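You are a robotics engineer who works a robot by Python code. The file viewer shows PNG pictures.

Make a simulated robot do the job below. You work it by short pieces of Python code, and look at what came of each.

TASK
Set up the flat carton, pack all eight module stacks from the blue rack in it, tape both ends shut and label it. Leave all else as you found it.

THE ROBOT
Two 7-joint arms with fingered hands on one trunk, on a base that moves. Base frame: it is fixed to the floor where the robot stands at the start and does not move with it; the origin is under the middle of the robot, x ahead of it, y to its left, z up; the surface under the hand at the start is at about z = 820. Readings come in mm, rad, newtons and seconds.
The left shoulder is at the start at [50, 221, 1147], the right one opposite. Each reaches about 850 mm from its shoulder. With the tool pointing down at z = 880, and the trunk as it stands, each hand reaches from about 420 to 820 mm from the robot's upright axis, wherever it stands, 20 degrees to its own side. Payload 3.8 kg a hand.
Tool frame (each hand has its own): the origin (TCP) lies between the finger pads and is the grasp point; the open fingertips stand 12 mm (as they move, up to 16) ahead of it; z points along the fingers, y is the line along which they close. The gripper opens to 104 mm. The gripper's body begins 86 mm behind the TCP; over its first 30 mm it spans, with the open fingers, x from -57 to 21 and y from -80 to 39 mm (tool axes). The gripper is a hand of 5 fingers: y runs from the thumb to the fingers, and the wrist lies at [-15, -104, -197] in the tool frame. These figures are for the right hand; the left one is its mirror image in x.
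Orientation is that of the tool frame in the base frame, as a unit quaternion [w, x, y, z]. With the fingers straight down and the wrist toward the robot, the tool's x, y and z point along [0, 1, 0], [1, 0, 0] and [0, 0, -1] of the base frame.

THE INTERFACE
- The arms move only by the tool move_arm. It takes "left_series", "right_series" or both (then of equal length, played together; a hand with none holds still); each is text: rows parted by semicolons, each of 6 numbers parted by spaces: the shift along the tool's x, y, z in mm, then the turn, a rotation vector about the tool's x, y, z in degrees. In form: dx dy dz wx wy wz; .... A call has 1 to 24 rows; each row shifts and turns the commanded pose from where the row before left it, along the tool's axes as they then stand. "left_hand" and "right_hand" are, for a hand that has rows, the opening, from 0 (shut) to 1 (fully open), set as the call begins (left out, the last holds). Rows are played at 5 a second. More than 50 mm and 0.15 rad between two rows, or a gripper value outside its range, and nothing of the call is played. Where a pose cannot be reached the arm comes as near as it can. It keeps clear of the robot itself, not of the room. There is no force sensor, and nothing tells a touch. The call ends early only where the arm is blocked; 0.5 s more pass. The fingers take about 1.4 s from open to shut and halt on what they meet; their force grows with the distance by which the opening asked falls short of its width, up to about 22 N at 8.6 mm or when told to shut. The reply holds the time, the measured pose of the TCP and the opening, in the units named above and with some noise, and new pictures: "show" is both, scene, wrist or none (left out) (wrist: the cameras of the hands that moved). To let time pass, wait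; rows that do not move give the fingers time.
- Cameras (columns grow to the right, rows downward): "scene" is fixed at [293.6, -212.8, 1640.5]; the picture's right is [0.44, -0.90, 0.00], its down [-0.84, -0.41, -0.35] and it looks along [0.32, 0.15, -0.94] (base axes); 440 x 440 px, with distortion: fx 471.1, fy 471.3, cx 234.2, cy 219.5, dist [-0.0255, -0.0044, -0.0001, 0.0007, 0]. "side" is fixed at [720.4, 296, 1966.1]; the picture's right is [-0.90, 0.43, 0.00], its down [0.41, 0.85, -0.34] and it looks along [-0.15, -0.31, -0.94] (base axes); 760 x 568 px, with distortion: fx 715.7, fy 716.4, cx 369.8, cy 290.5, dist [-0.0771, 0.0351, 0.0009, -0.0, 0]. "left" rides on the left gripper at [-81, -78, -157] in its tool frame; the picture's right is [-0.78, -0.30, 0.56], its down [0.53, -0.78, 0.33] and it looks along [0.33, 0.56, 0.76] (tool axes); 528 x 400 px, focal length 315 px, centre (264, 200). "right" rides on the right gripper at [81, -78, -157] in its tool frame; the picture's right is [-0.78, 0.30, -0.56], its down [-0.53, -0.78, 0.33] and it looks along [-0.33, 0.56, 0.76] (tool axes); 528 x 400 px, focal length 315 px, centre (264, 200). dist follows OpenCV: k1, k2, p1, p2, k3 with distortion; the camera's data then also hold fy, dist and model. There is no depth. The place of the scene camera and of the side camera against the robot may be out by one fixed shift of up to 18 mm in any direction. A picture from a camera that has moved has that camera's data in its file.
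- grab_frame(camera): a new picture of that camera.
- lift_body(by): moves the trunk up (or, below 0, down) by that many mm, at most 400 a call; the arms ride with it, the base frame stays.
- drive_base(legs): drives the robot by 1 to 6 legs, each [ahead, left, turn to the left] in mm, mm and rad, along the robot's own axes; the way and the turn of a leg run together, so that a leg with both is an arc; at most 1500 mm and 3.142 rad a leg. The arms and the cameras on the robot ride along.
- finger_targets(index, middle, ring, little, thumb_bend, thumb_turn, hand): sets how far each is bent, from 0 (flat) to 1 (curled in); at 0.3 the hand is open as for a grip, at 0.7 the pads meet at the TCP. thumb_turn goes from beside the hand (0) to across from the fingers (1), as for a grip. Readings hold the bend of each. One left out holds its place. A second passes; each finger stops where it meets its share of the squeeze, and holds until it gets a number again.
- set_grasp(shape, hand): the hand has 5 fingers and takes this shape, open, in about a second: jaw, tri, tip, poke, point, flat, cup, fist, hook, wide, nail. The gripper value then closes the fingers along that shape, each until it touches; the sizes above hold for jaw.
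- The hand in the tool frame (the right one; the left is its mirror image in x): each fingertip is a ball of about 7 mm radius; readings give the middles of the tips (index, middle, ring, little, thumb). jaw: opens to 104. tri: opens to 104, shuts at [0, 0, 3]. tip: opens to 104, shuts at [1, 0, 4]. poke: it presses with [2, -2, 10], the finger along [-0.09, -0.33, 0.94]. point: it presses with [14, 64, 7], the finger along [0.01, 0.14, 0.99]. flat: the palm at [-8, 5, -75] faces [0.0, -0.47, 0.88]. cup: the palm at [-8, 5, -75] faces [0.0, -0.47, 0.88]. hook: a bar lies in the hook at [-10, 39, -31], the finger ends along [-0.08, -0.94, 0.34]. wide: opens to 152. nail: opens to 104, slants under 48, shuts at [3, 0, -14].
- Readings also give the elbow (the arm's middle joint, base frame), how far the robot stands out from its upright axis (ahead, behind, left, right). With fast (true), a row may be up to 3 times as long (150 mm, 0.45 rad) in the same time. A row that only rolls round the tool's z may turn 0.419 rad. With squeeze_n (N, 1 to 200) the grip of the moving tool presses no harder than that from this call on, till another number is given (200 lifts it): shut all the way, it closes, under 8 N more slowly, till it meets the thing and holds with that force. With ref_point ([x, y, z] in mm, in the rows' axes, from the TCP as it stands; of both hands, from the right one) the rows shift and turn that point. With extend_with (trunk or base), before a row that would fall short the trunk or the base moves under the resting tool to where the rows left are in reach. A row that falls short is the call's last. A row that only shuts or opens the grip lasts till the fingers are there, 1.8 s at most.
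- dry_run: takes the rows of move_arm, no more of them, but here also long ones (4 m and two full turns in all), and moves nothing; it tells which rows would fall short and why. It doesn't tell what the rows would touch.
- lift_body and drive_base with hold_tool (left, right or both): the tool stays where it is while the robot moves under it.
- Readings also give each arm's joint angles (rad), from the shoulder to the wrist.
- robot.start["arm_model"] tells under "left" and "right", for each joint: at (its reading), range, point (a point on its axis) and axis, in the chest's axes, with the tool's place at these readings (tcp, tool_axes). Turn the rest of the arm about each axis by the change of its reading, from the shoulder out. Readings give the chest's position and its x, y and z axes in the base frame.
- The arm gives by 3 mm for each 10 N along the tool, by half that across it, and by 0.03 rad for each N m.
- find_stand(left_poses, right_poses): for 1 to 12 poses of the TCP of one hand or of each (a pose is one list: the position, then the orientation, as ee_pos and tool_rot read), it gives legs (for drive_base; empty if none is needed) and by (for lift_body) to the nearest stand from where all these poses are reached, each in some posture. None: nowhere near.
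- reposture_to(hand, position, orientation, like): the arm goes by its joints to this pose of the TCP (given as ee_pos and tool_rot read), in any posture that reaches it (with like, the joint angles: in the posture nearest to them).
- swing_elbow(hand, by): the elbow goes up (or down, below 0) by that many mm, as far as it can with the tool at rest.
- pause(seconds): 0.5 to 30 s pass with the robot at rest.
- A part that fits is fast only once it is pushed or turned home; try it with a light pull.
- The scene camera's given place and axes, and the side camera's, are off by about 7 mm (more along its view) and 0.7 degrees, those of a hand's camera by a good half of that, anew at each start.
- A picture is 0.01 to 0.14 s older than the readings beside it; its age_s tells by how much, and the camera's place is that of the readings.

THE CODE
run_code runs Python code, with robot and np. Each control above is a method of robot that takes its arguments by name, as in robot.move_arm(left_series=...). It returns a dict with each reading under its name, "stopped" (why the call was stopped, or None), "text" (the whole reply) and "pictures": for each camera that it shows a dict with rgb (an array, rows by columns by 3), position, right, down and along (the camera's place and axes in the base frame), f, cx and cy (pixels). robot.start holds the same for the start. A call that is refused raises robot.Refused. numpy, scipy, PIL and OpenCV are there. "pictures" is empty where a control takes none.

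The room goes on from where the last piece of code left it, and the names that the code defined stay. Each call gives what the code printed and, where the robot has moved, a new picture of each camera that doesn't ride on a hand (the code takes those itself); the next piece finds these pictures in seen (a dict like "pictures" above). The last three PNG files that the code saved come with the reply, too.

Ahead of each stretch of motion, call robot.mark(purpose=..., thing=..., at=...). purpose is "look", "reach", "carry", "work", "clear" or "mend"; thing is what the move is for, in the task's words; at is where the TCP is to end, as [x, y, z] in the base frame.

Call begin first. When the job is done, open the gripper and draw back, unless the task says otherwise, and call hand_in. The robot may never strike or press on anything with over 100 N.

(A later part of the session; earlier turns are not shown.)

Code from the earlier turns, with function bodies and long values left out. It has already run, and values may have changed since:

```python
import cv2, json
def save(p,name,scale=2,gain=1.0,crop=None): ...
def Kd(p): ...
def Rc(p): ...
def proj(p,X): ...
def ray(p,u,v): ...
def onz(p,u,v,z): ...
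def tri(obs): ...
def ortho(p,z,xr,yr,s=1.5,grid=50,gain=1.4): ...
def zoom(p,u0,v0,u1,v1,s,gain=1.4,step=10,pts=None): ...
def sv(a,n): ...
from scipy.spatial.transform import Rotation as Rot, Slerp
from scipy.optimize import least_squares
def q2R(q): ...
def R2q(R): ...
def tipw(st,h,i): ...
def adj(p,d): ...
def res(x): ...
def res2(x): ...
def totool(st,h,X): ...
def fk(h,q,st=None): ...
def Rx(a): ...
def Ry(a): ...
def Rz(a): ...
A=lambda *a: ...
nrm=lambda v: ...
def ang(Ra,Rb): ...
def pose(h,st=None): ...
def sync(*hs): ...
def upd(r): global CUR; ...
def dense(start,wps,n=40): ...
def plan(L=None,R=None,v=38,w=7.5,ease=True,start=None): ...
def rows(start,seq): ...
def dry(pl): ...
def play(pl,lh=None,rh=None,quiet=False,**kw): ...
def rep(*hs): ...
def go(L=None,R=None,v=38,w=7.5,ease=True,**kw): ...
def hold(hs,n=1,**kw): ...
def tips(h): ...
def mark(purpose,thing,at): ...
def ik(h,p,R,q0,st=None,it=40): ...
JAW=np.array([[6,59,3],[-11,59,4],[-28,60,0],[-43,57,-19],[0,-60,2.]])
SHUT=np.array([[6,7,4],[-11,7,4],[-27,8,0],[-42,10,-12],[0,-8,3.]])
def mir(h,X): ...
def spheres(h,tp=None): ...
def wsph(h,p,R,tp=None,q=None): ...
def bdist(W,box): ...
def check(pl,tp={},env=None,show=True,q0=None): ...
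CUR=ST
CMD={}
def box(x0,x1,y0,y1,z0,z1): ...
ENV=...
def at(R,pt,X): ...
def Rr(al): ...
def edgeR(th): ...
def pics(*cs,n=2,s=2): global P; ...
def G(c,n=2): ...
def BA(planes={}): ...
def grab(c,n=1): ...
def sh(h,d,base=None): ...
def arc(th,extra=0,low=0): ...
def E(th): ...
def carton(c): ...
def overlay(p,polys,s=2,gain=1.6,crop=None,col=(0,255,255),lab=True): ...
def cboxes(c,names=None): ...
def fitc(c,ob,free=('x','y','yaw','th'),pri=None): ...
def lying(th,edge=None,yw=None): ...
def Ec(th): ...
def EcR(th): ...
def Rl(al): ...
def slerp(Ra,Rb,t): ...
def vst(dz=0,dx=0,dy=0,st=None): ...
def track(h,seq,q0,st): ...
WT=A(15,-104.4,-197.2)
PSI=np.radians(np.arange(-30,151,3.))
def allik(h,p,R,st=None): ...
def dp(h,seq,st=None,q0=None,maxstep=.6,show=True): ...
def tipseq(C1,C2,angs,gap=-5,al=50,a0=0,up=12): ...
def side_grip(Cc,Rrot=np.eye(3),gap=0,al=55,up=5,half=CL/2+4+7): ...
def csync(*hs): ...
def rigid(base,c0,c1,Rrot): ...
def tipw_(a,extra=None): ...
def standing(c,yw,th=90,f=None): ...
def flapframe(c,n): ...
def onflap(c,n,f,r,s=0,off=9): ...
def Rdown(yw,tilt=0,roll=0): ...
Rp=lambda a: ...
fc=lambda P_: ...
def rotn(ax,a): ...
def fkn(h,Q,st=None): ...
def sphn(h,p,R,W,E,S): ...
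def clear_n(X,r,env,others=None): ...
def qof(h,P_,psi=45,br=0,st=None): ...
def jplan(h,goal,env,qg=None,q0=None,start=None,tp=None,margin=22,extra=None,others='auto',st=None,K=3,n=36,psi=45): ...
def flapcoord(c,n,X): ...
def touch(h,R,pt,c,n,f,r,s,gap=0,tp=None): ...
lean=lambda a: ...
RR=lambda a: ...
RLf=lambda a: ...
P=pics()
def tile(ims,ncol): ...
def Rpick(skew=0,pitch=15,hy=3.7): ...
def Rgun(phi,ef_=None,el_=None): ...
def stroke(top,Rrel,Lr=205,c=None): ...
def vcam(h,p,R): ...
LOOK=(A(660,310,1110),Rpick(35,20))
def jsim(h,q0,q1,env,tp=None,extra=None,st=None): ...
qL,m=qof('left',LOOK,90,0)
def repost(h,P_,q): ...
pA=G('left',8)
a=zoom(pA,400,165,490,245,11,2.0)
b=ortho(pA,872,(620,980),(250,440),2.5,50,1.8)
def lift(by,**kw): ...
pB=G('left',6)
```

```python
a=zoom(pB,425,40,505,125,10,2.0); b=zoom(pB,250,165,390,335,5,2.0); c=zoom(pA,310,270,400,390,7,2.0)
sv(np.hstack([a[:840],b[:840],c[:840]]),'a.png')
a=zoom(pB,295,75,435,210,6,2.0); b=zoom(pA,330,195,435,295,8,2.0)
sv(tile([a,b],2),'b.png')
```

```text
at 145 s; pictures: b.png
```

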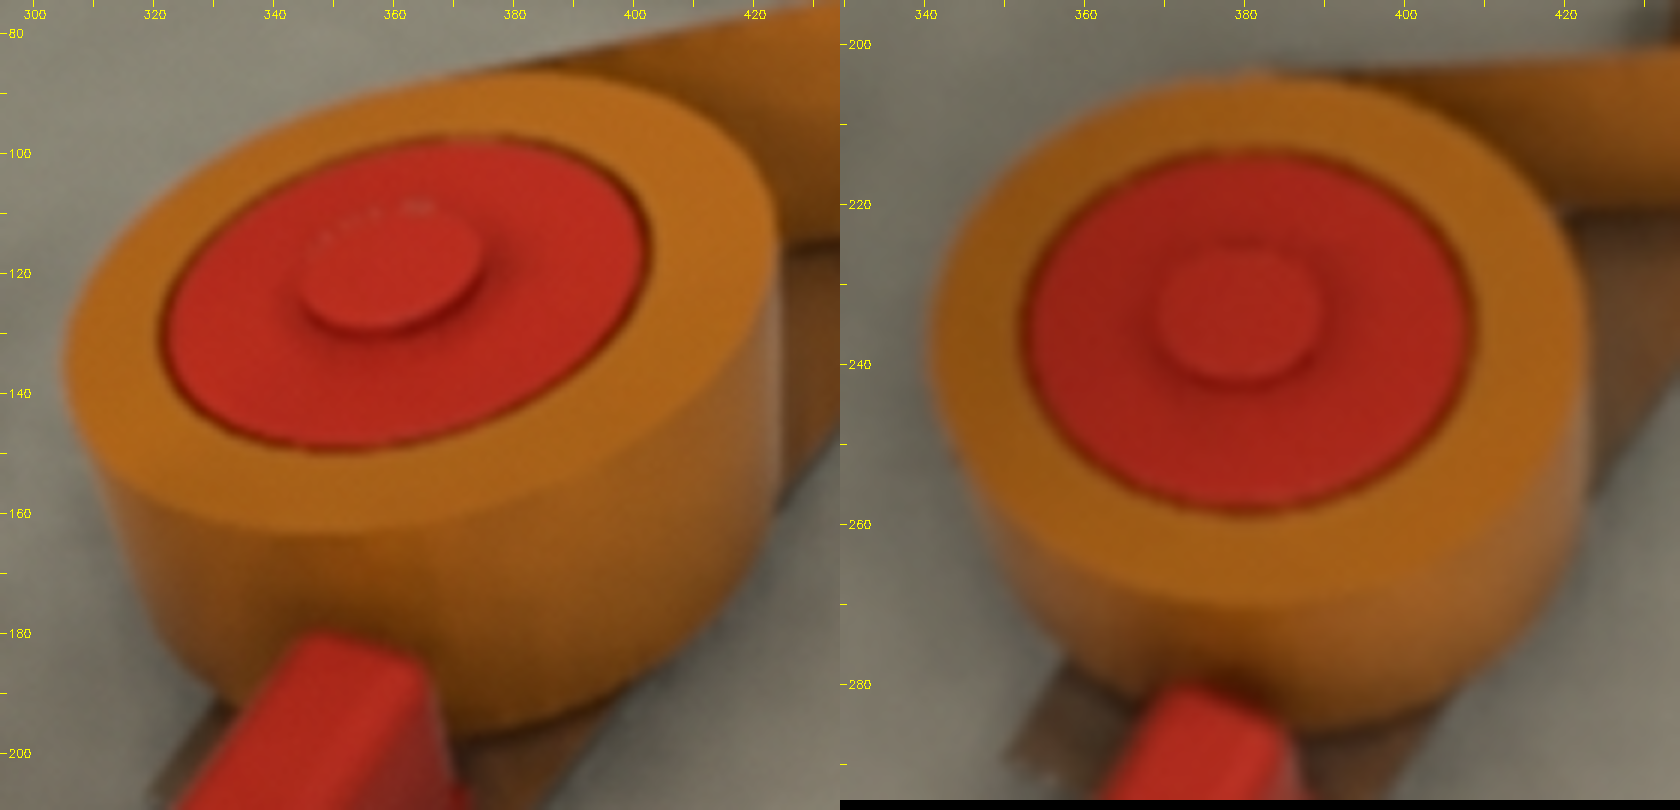

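View /workdir/runs/start0/a.png

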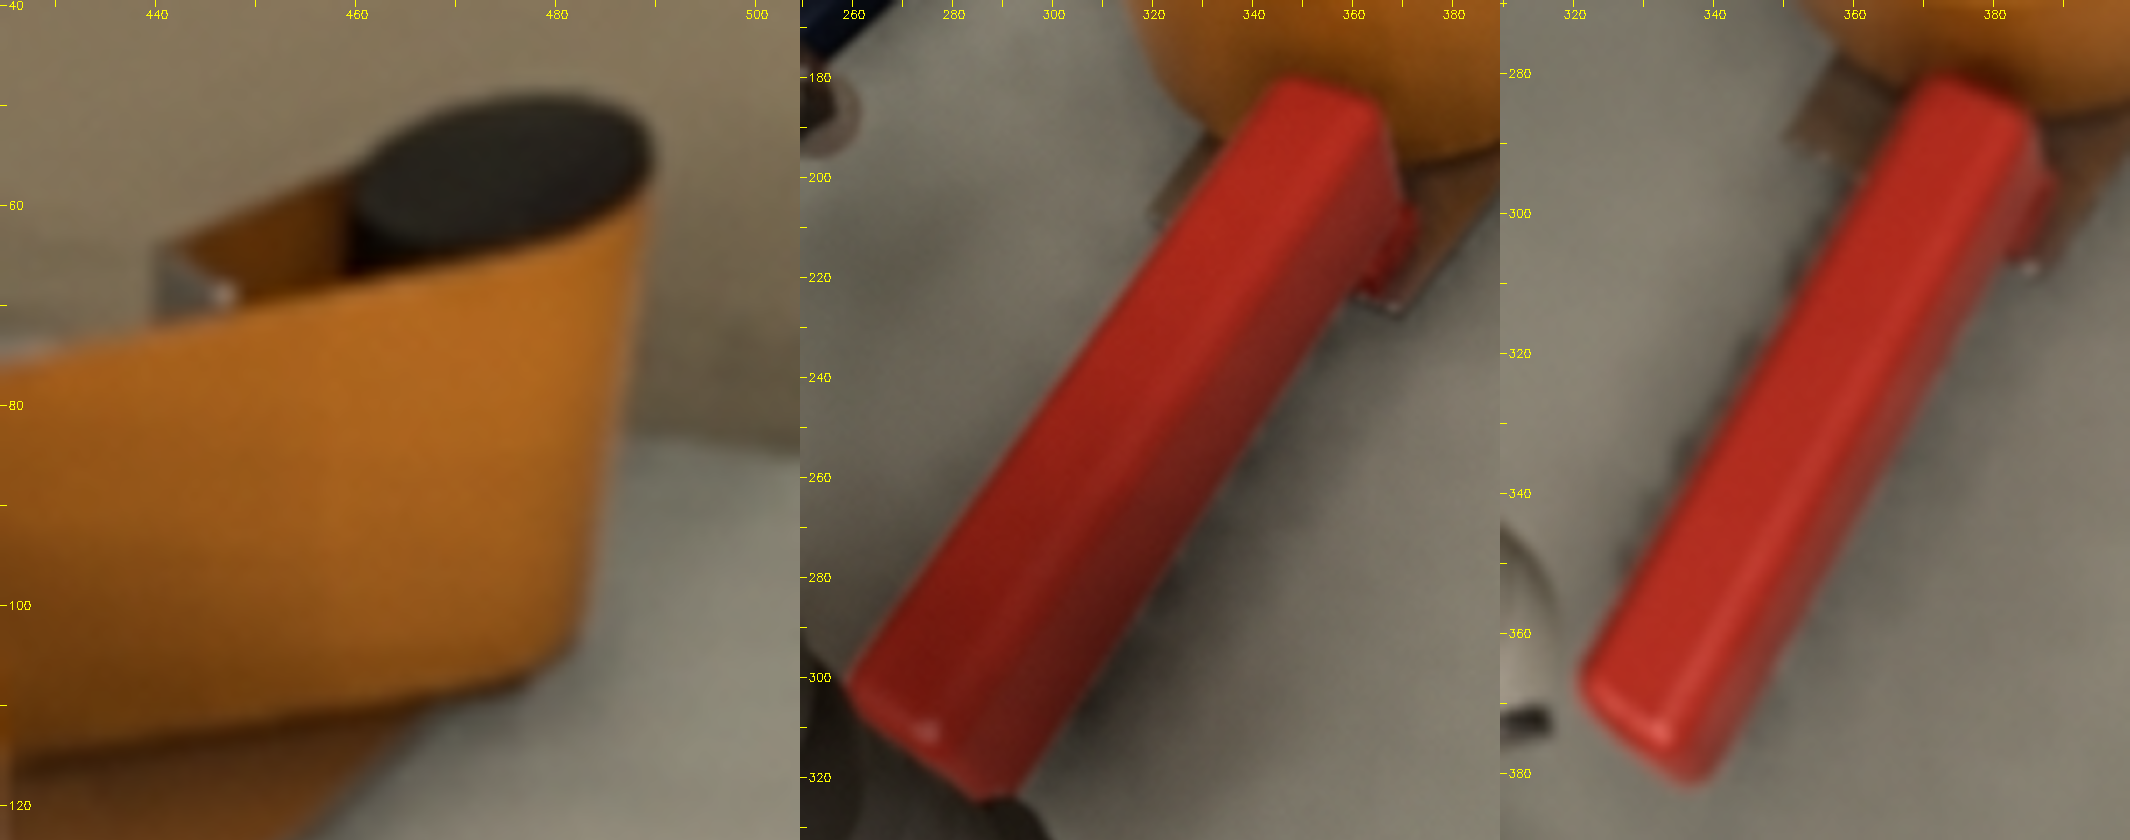

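```python
obs=dict(roller=((474.8,56.6),(456.7,191.8)),btip=((440.3,64.2),(433.8,193.5)),broot=((446.7,69),(438,198.5)),knob=((360,119),(379.2,233.5)),core=((362.5,122),(380.5,235.3)),
 hrr=((274.5,311),(332.3,374)),hfl=((346.5,179.5),(372,280)),hfr=((364.5,185),(385,286)),hrl=((258.5,302),(320.8,366)),prr=((369,227),(385.5,308.5)),prl=((318.5,206.5),(350,289.5)))
GL_={}
for k,(b,a) in obs.items():
    GL_[k]=tri([(pB,*b),(pA,*a)]); print(k,GL_[k])
print(pB['position'],pA['position'])
```

```text
roller (array([937.04, 314.77, 873.6 ]), [0.455932999011497, 0.4559329990115327])
btip (array([921.36, 338.49, 873.32]), [0.2754204999088005, 0.2754204999086181])
broot (array([916.68, 330.01, 872.08]), [0.3478340628201517, 0.34783406282012397])
knob (array([825.26, 363.95, 874.44]), [0.3223853414071789, 0.32238534140699665])
core (array([825.44, 362.13, 871.08]), [0.5596565064268983, 0.5596565064270994])
hrr (array([641.53, 309.57, 858.41]), [0.9348846191841269, 0.9348846191840211])
hfl (array([765.64, 337.98, 861.03]), [0.02845870835009753, 0.02845870834988938])
hfr (array([768.09, 320.82, 860.27]), [0.2844957437564335, 0.284495743755998])
hrl (array([638.81, 325.69, 856.79]), [1.3049837501842383, 1.3049837501842423])
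prr (array([756.58, 316.52, 813.7 ]), [0.5382238934203561, 0.5382238934204144])
prl (array([748.04, 368.59, 821.63]), [0.014049552441454406, 0.014049552441438467])
[ 632.57  192.49 1071.36] [ 632.92  193.11 1271.28]
at 145 s; pictures: none, as the robot has not moved
```

```python
GUN0=(A(937,314.8,847.5),Rz(5.4)); 
def gunpolys(g):
    t=np.linspace(0,2*np.pi,17)[:-1]; cir=lambda x,y,r,z: np.stack([x+r*np.cos(t),y+r*np.sin(t),np.full(16,z)],1)
    o={'rollt':cir(-106.7,58.3,54,24),'rollb':cir(-106.7,58.3,54,-24),'core':cir(-106.7,58.3,37.5,24),'rt':cir(0,0,12,26),'rb':cir(0,0,12,-24),
       'blade':np.array([[-13.4,25.1,26],[-18.9,17,26],[-18.9,17,-24],[-13.4,25.1,-24]])}
    for z in (13,-13): o['h%d'%z]=np.array([[-168,20.5,z],[-168,40.5,z],[-297,40.5,z],[-297,20.5,z]])
    return {k:v@g[1].T+g[0] for k,v in o.items()}
gp=gunpolys(GUN0)
sv(tile([overlay(pB,gp,3,1.8,(240,30,510,340)),overlay(P['scene'],gp,6,1.8,(55,0,175,110)),overlay(P['side'],gp,6,1.8,(335,490,435,568))],3),'a.png')
GR_rel=(A(-192,30.5,-1+3),Ry(-15)@Rdown(78,0))
def g2w(g,rel): return (g[0]+g[1]@rel[0],g[1]@rel[1])
GRASP=g2w(GUN0,GR_rel); print(GRASP[0],[ (GRASP[0]+GRASP[1]@t).round() for t in mir('left',SHUT)+A(0,0,0)])
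ENV['gun']=box(770,950,300,420,820,875)
PRE=(GRASP[0]+A(-14,0,32),GRASP[1])
pl=plan([PRE,GRASP],v=[30,14]); tp6=mir('left',JAW*.55+SHUT*.45); _=check(pl,dict(left=tp6)); print(dry(pl))
```

```text
[742.98 327.1  849.5 ] [array([751., 333., 848.]), array([734., 335., 843.]), array([718., 338., 843.]), array([701., 342., 851.]), array([743., 319., 846.])]
left 7 rows, ik err 0.1 q [ 1.48  0.35 -0.73  0.95  0.09 -1.74  1.69] {'table': (16, 'ttip', 6), 'disp': (25, 'forearm', 6), 'gun': (10, 'tip', 6)}
hand-hand 448 at row 0
every row is in reach
at 147 s; pictures: scene, side
```

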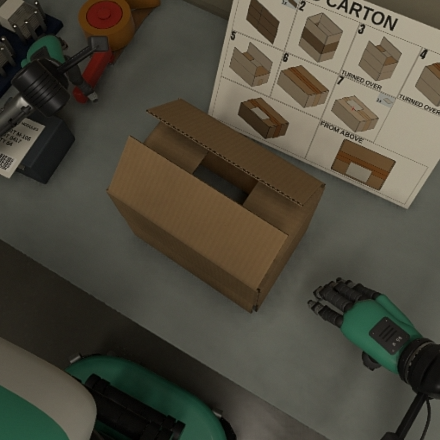

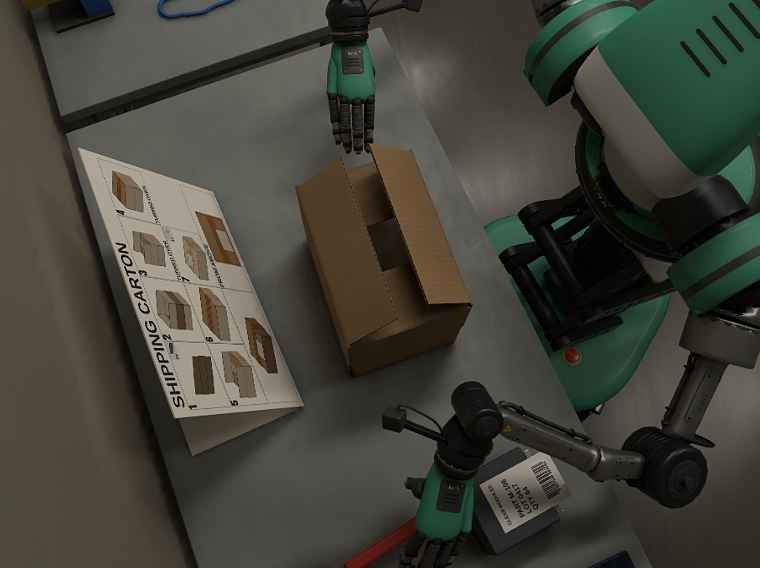

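View /workdir/runs/start0/a.png

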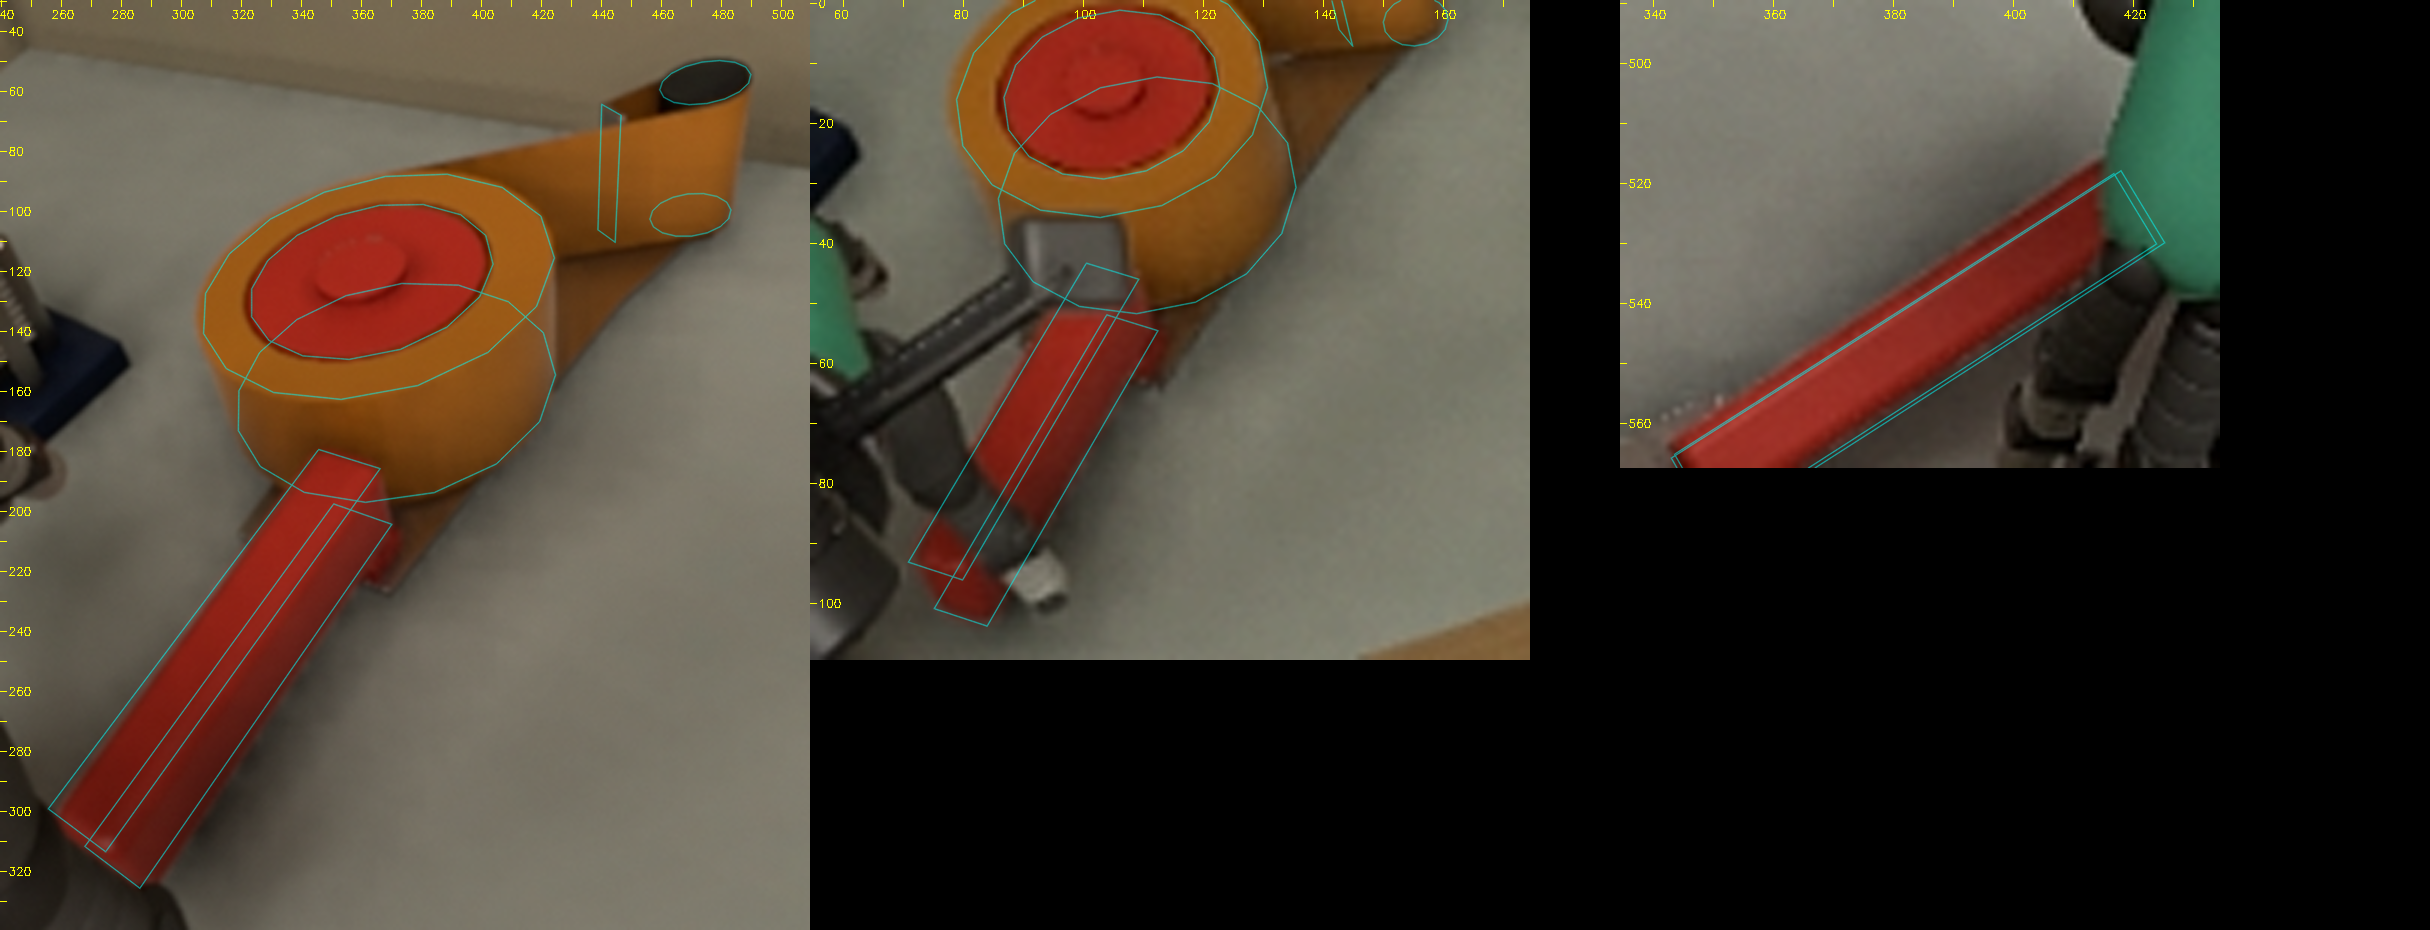

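```python
print(CUR['left_elbow'],CUR['right_elbow'],ENV['disp'])
Q,M,El=allik('left',*GRASP)
for i in range(10,50,5): print(int(np.degrees(PSI[i])),Q[i,0].round(2),round(M[i,0],2),El[i].round())
print(GRASP[0]+GRASP[1]@WT)
```

```text
[297.1, 401.7, 923.4] [77.9, -500.7, 1126.8] (array([500. , 343.5, 859.5]), array([[1., 0., 0.],
       [0., 1., 0.],
       [0., 0., 1.]]), array([72. , 58.5, 38.5]))
0 [ 1.35 -0.    0.    0.95 -0.67 -1.65  1.36] 0.36 [358. 221. 916.]
14 [ 1.36  0.12 -0.23  0.95 -0.42 -1.7   1.46] 0.3 [358. 251. 920.]
29 [ 1.41  0.24 -0.47  0.95 -0.17 -1.74  1.57] 0.27 [358. 279. 931.]
45 [ 1.48  0.35 -0.72  0.95  0.09 -1.74  1.68] 0.27 [358. 303. 950.]
59 [ 1.58  0.43 -0.99  0.95  0.34 -1.72  1.8 ] 0.29 [358. 321. 974.]
75 [ 1.71  0.48 -1.27  0.95  0.59 -1.67  1.9 ] 0.34 [ 358.  333. 1001.]
90 [ 1.85  0.5  -1.57  0.95  0.83 -1.59  1.98] 0.41 [ 358.  336. 1031.]
105 [ 1.99  0.48 -1.87  0.95  1.06 -1.5   2.05] 0.5 [ 358.  333. 1061.]
[ 666.5   220.43 1030.57]
at 147 s; pictures: none, as the robot has not moved
```

```python
GR_rel=(A(-192,29,1),Ry(-15)@Rdown(78,0)); GRASP=g2w(GUN0,GR_rel); PRE=(GRASP[0]+A(-14,0,30),GRASP[1])
mark('reach','tape gun',GRASP[0])
r=upd(robot.swing_elbow(hand='left',by=80)); print(r['stopped'],CUR['left_elbow']); csync('left')
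r=go([PRE,GRASP],v=[28,12],lh=0.55); print(CUR['left_elbow'],tips('left'))
pics(); save(P['left'],'left.png',3,1.6); sv(overlay(P['left'],gp,3,1.6),'left.png')
```

```text
None [287.4, 435.4, 997.4]
left t=150.7 pos [743.9 325.  848.2] err [ 0.78 -0.6  -0.3 ] rot err [-0.06  0.13 -0.11] w 57.6 bend [0.48, 0.48, 0.48, 0.48, 0.47, 1.0] q [ 1.68  0.48 -1.2   0.97  0.53 -1.69  1.88]
[360.5, 332.7, 995.1] [[754.52 360.31 847.91]
 [737.37 361.55 843.2 ]
 [721.89 363.86 843.4 ]
 [703.53 367.24 850.31]
 [741.08 289.41 843.2 ]]
at 152 s; pictures: scene, side, left.png
```

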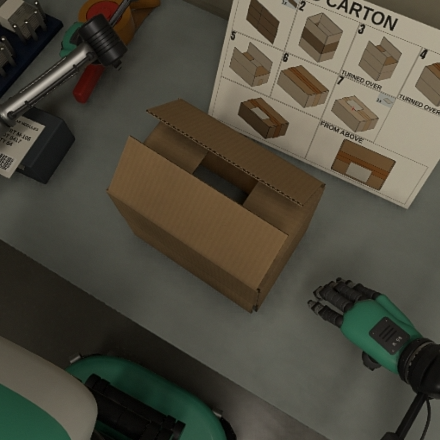

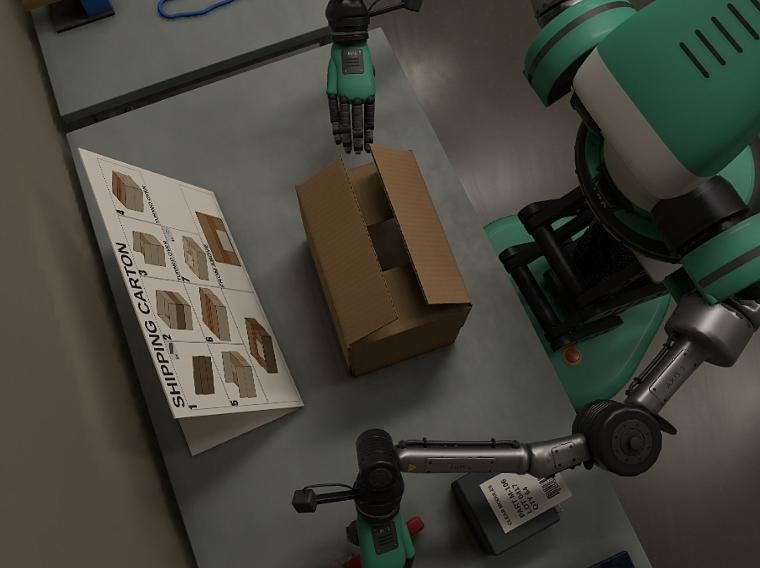

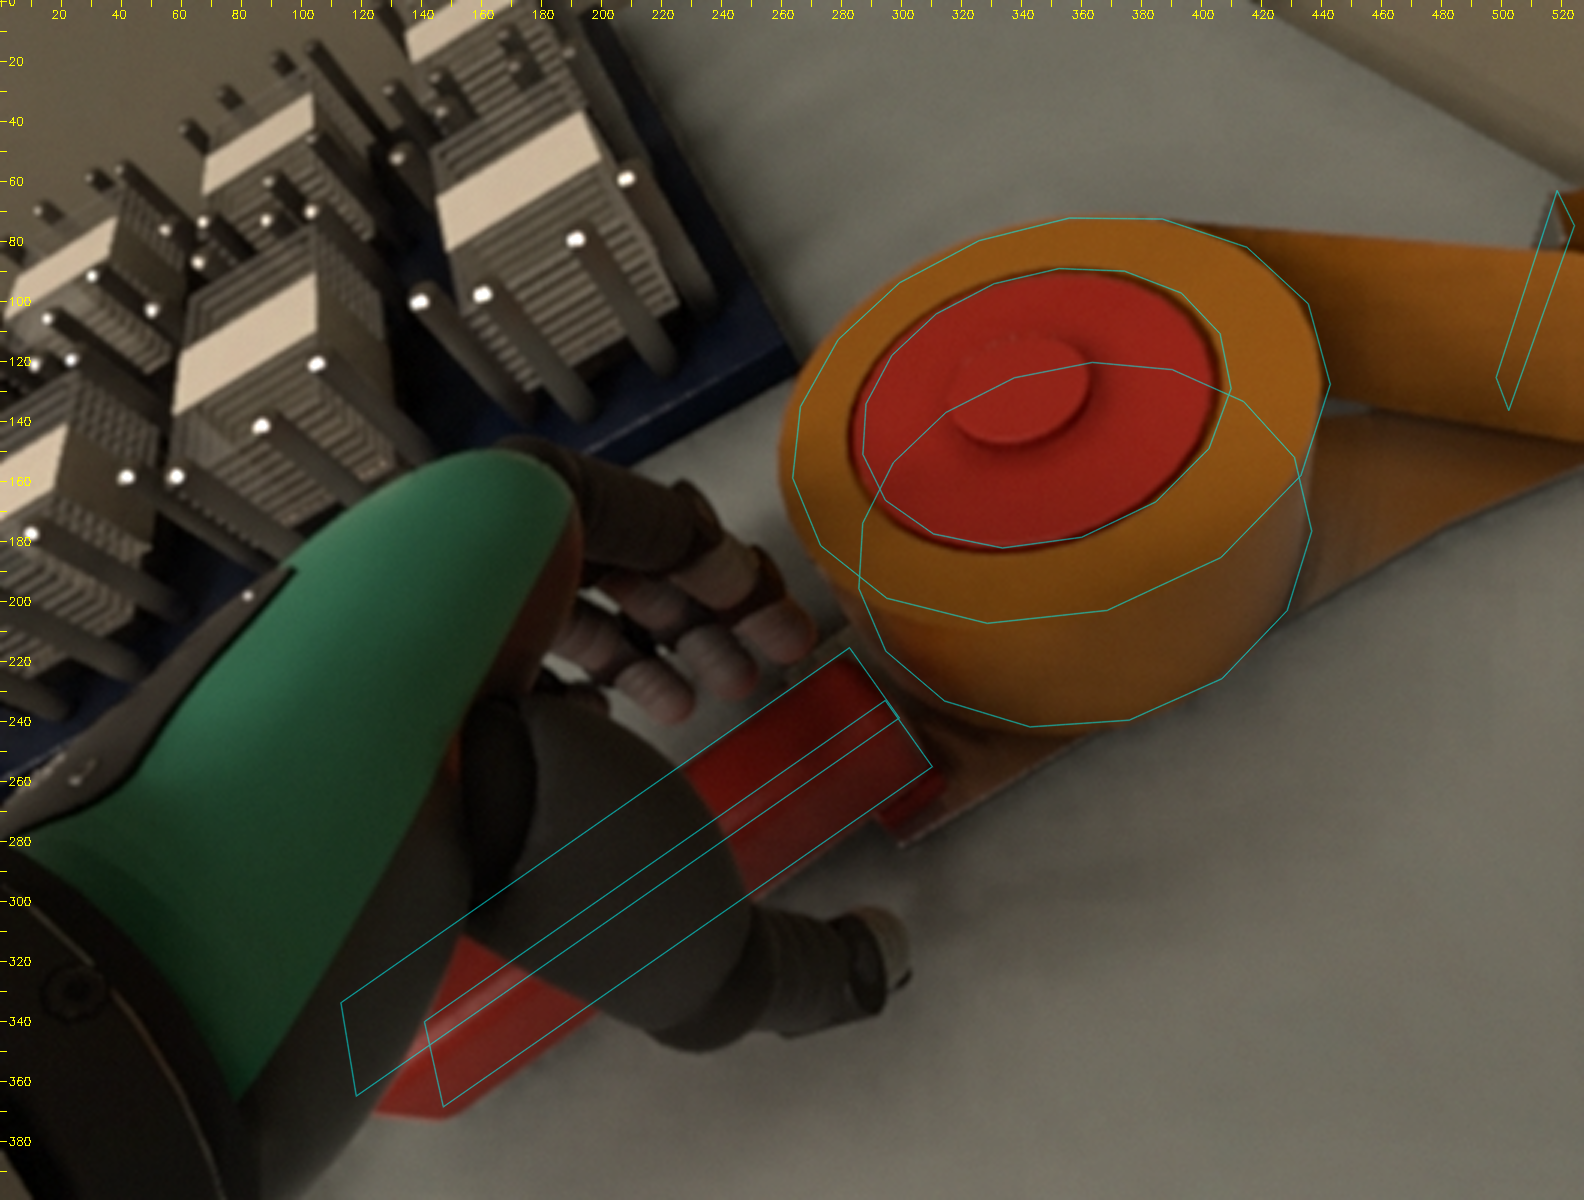

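```python
pC=P['left']
r=hold(['left'],1,lh=0.0)
print(np.array(CUR['left_fingertips']),tips('left'))
pics(); pD=P['left']; sv(overlay(P['left'],gp,3,1.6),'left.png')
```

```text
left t=156.2 pos [743.9 325.2 848.2] err [ 0.78 -0.4  -0.3 ] rot err [ 0.14 -0.    0.03] w 18.8 bend [0.63, 0.65, 0.68, 0.67, 0.62, 1.0] q [ 1.68  0.48 -1.2   0.97  0.53 -1.69  1.88]
[[ -6.   17.5   4.4]
 [ 10.3  13.4   4.2]
 [ 26.7   8.8   1.2]
 [ 41.8  13.3 -11.8]
 [ -0.2 -18.6   3. ]] [[752.67 341.98 846.45]
 [736.53 339.83 842.29]
 [719.52 337.12 840.78]
 [702.15 343.03 849.77]
 [742.87 306.79 844.31]]
at 158 s; pictures: scene, side, left.png
```

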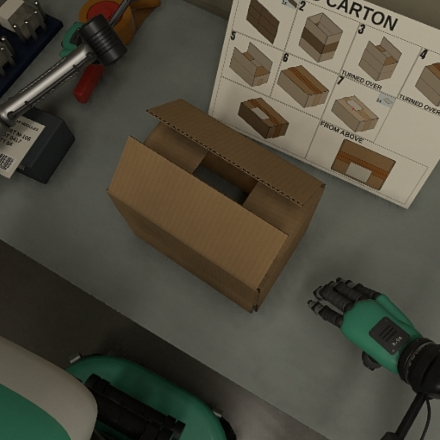

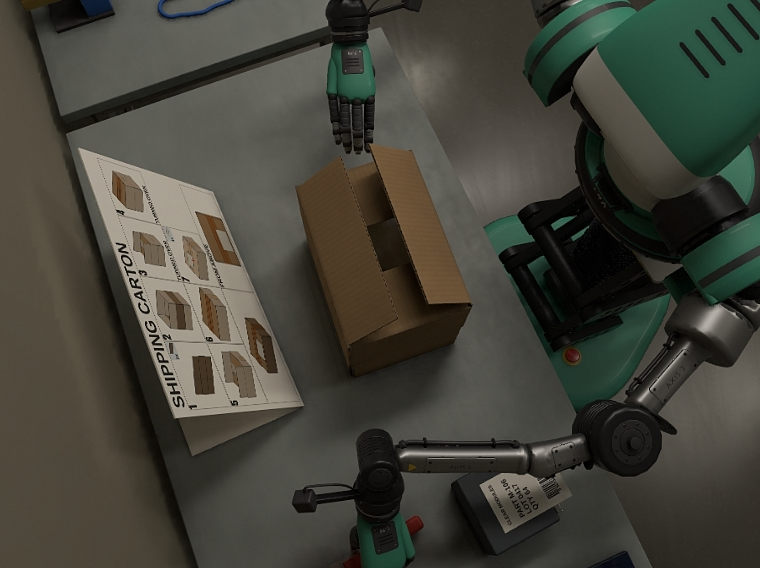

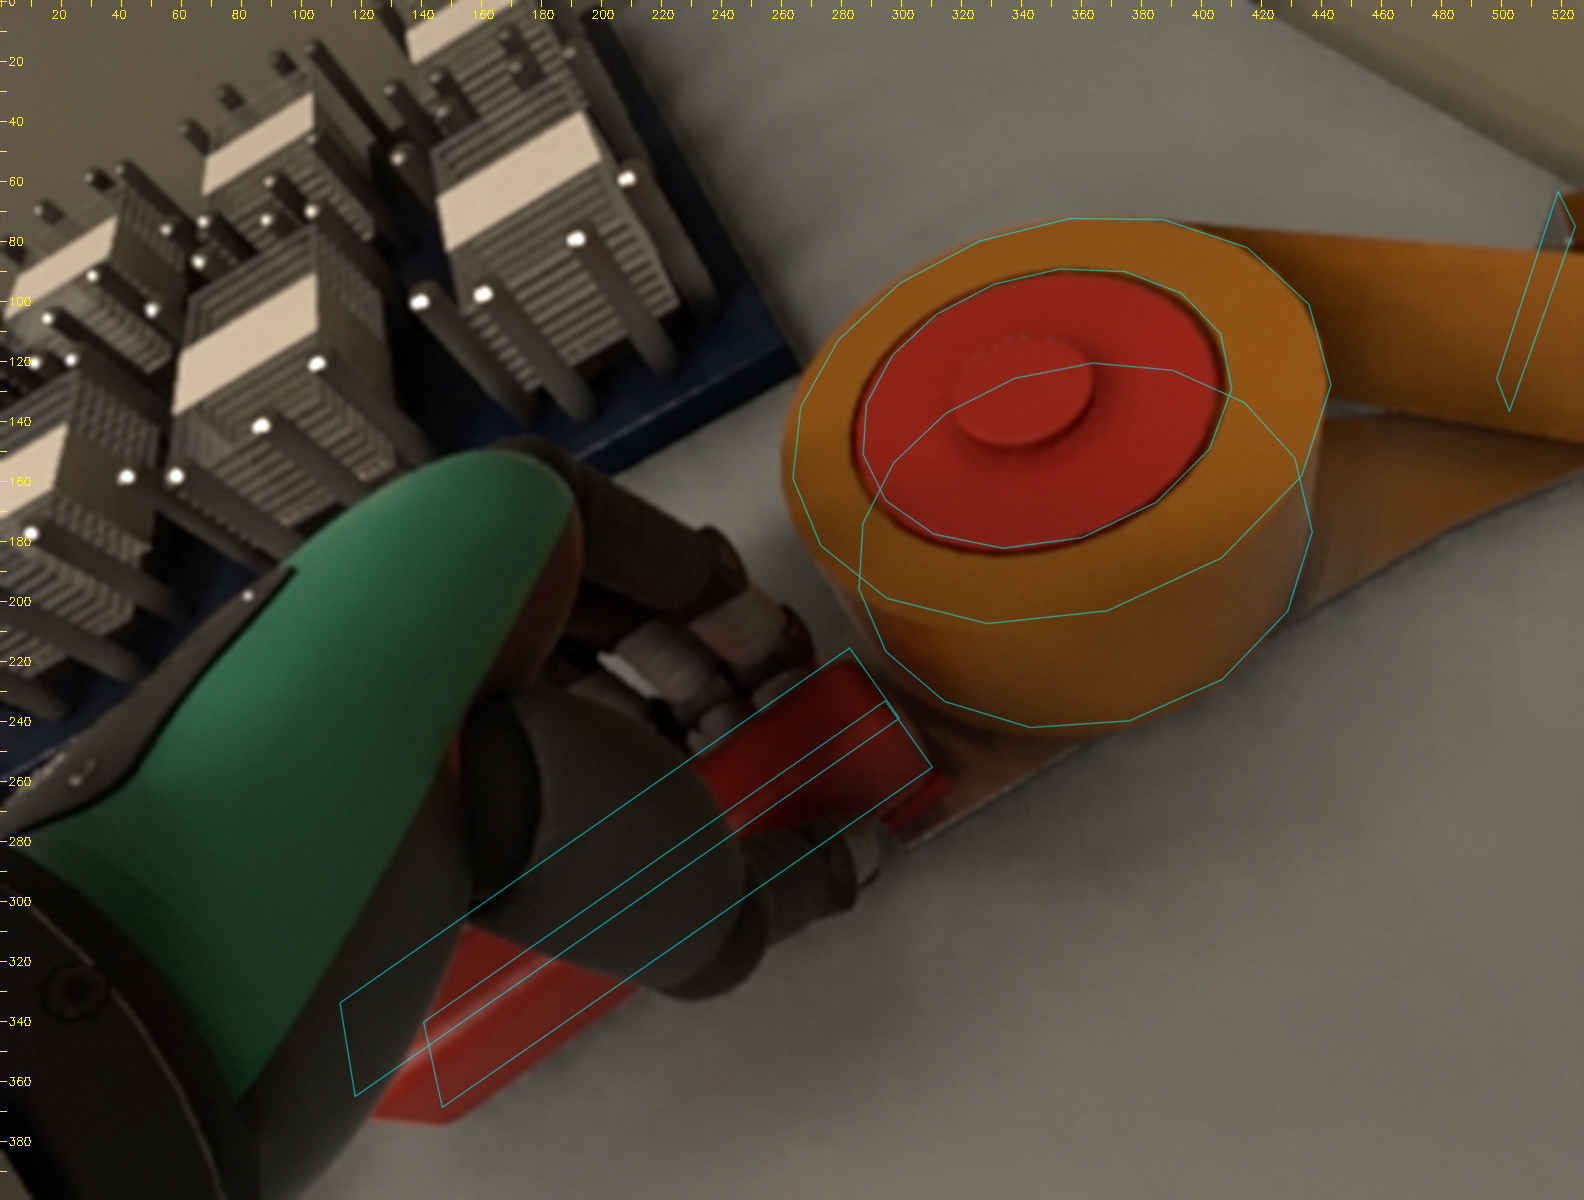

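```python
mark('carry','tape gun',GRASP[0]+A(-5,0,30))
r=go([sh('left',(-5,0,30))],v=9)
print(np.array(CUR['left_fingertips']))
pics(); pE=P['left']
def hold_rel(h,g,st=None):
    p,R=pose(h,st); return (R.T@(g[0]-p),R.T@g[1])
GUN0=(A(935,313.5,847.5),Rz(5.4))
GH=(GRASP[1].T@(GUN0[0]-GRASP[0]),GRASP[1].T@GUN0[1])
def gun_now(h='left',P_=None):
    p,R=P_ or pose(h); return (p+R@GH[0],R@GH[1])
sv(overlay(P['left'],gunpolys(gun_now()),3,1.6),'left.png')
```

```text
left t=160.1 pos [739.3 324.1 879.3] err [ 1.18 -1.5   0.8 ] rot err [-0.06  0.24 -0.11] w 13.0 bend [0.62, 0.66, 0.69, 0.69, 0.63, 1.0] q [ 1.72  0.49 -1.18  1.    0.54 -1.75  1.85]
[[ -5.8  15.9   4.2]
 [ 11.9  13.5   3.4]
 [ 26.7   9.1   0.2]
 [ 42.7  10.9 -13.3]
 [ -0.8 -17.    3.7]]
at 162 s; pictures: scene, side, left.png
```

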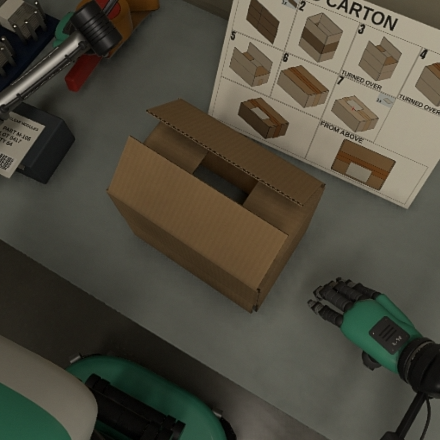

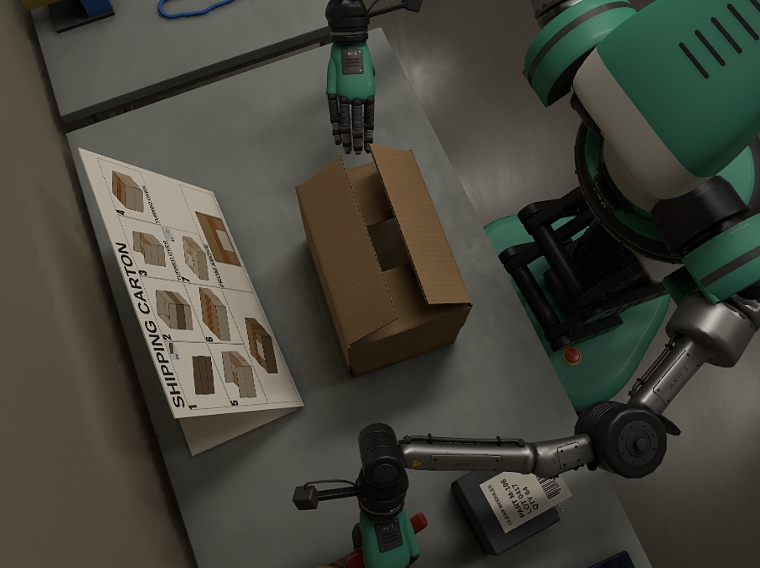

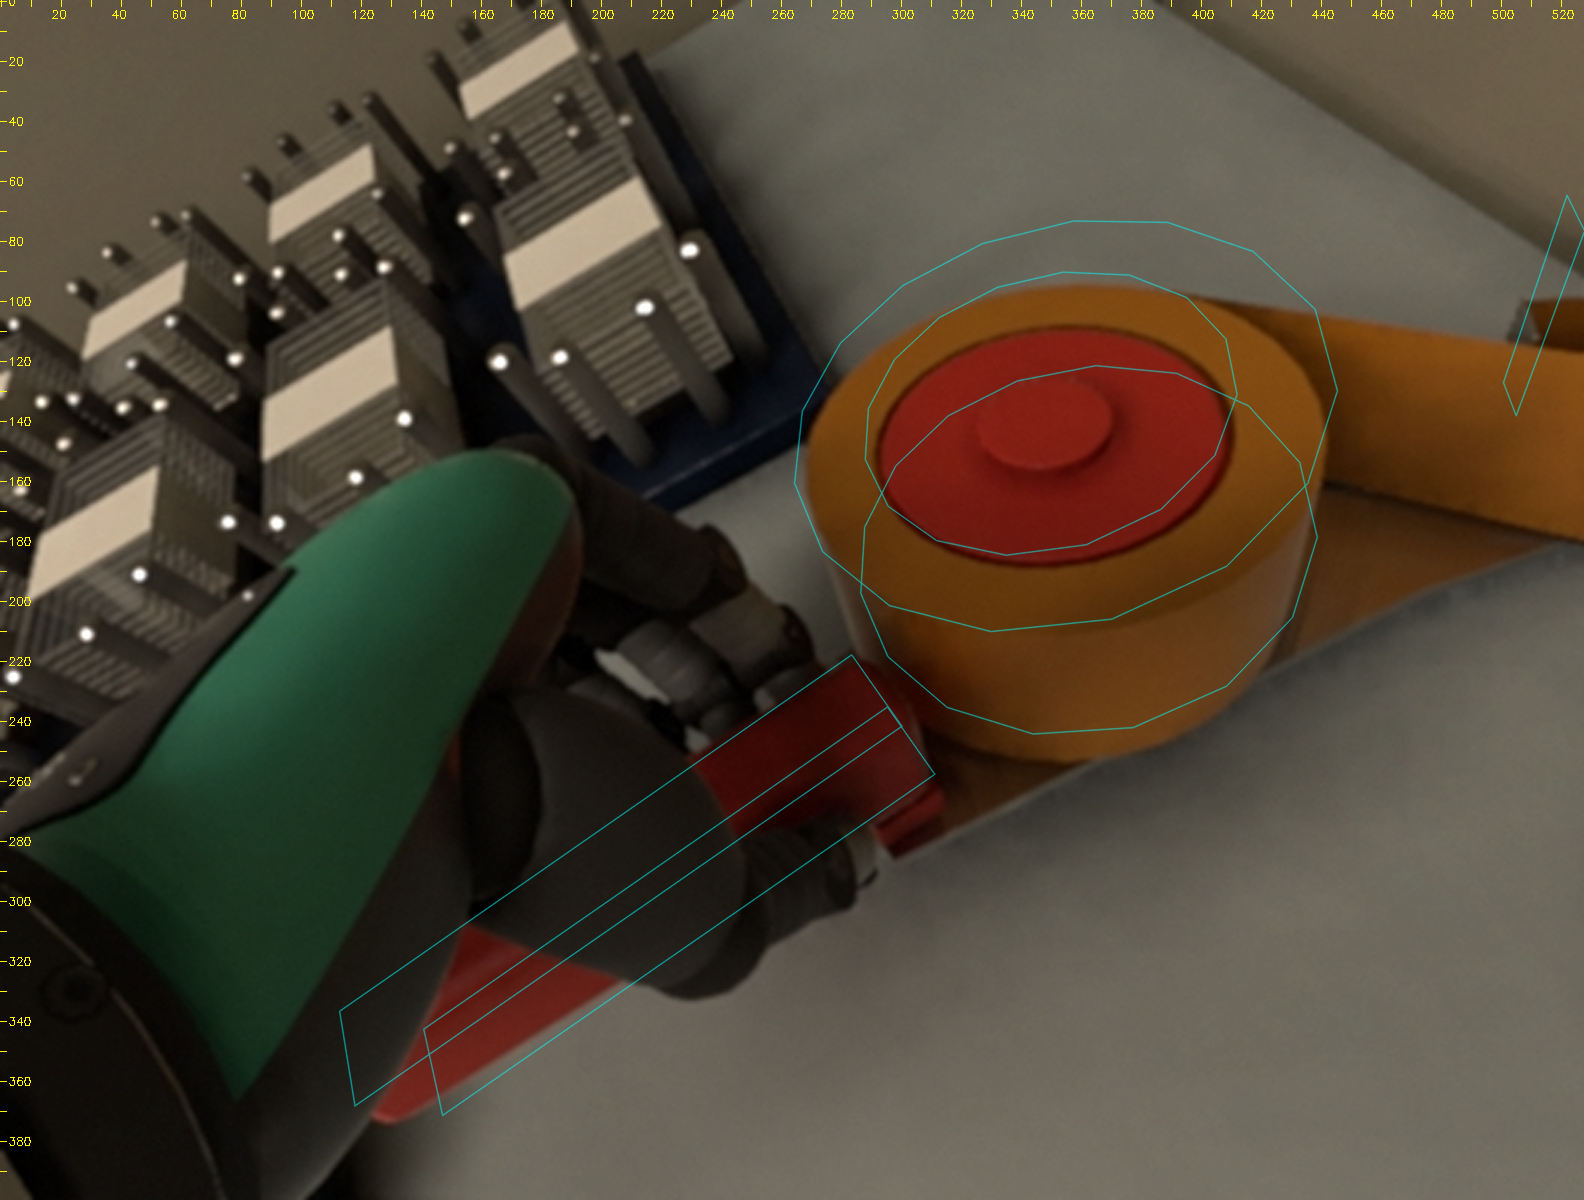

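```python
def redmask(p):
    a=cv2.GaussianBlur(p['rgb'].astype(np.float32),(0,0),.6); return (a[...,1]<.40*a[...,0])&(a[...,0]>22)
def core_contour(p,uv,s=4):
    a=cv2.resize(p['rgb'].astype(np.float32),None,fx=s,fy=s,interpolation=cv2.INTER_CUBIC); a=cv2.GaussianBlur(a,(0,0),2)
    m=((a[...,1]<.42*a[...,0])&(a[...,0]>15)).astype(np.uint8); m=cv2.morphologyEx(m,cv2.MORPH_OPEN,np.ones((13,13),np.uint8))
    n,l=cv2.connectedComponents(m); k=l[int(uv[1]*s),int(uv[0]*s)]
    c=max(cv2.findContours((l==k).astype(np.uint8),cv2.RETR_EXTERNAL,cv2.CHAIN_APPROX_NONE)[0],key=len)[:,0]
    return (c[::12]+.5)/s-.5
GPT=dict(roller=A(0,0,26),btip=A(-13.4,25.1,26),knob=A(-106.7,58.3,27.5),prr=A(-181.5,16.5,-26),hrr=A(-294,22,12))
RCORE=38.0
def fitgun(g0,cont=[],pts=[],pri=None,wp=1.0,show=True):
    def mk(x): 
        c=g0[0]+g0[1]@A(-150,40,0); Rr_=Rot.from_rotvec(x[3:]/100).as_matrix(); return (c+x[:3]+Rr_@(g0[0]-c),Rr_@g0[1])
    t=np.linspace(0,2*np.pi,360); C=np.stack([-106.7+RCORE*np.cos(t),58.3+RCORE*np.sin(t),np.full(360,24.)],1)
    def f(x):
        g=mk(x); r=[x*.003]
        for p,c in cont:
            uv=proj(p,C@g[1].T+g[0]); D=c[:,None]-uv[None]; i=(D**2).sum(2).argmin(1); tg=uv[(i+1)%360]-uv[i-1]; tg/=np.linalg.norm(tg,axis=1)[:,None]+1e-9
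            d=D[np.arange(len(c)),i]; r.append((d[:,0]*tg[:,1]-d[:,1]*tg[:,0])*np.sqrt(20/len(c)))
        for p,k,u,v in pts: r.append((proj(p,g[0]+g[1]@(GPT[k] if isinstance(k,str) else k))[0]-(u,v))*wp)
        if pri: r.append(pri(g))
        return np.concatenate(r)
    s=least_squares(f,np.zeros(6),loss='soft_l1',f_scale=.7); g=mk(s.x)
    if show: print('gun fit cost %.2f'%s.cost,'roller',g[0].round(1),'turn (gun axes)',np.degrees(Rot.from_matrix(g0[1].T@g[1]).as_rotvec()).round(1))
    return g
def tipsg(g,h='left',st=None):
    st=st or CUR; return (np.array([tipw(st,h,i) for i in range(5)])-g[0])@g[1]
for p_,uv,pt in ((pB,(360,119),[(pB,'roller',474.8,56.6),(pB,'btip',440.3,64.2)]),(pD,(341,130),[(pD,'btip',518,63.5),(pD,'prr',301,282)]),(pE,(347,141),[(pE,'btip',507,99.5),(pE,'prr',296.5,286)])):
    g=fitgun(GUN0,[(p_,core_contour(p_,uv))],pt)
print(tipsg(g))
sv(overlay(pE,gunpolys(g),3,1.6),'left.png')
```

```text
gun fit cost 0.71 roller [935.7 313.4 848.3] turn (gun axes) [-0.8 -0.2 -1.1]
gun fit cost 3.44 roller [935.2 315.  848.7] turn (gun axes) [-0.6  0.   0.6]
gun fit cost 1.94 roller [927.6 313.1 849.1] turn (gun axes) [-2.9  9.7  0.5]
[[-178.75   43.82    0.51]
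 [-195.29   45.59   -6.05]
 [-210.64   44.64   -9.56]
 [-230.1    49.53   -3.33]
 [-189.83   13.01   -5.47]]
at 162 s; pictures: left.png
```

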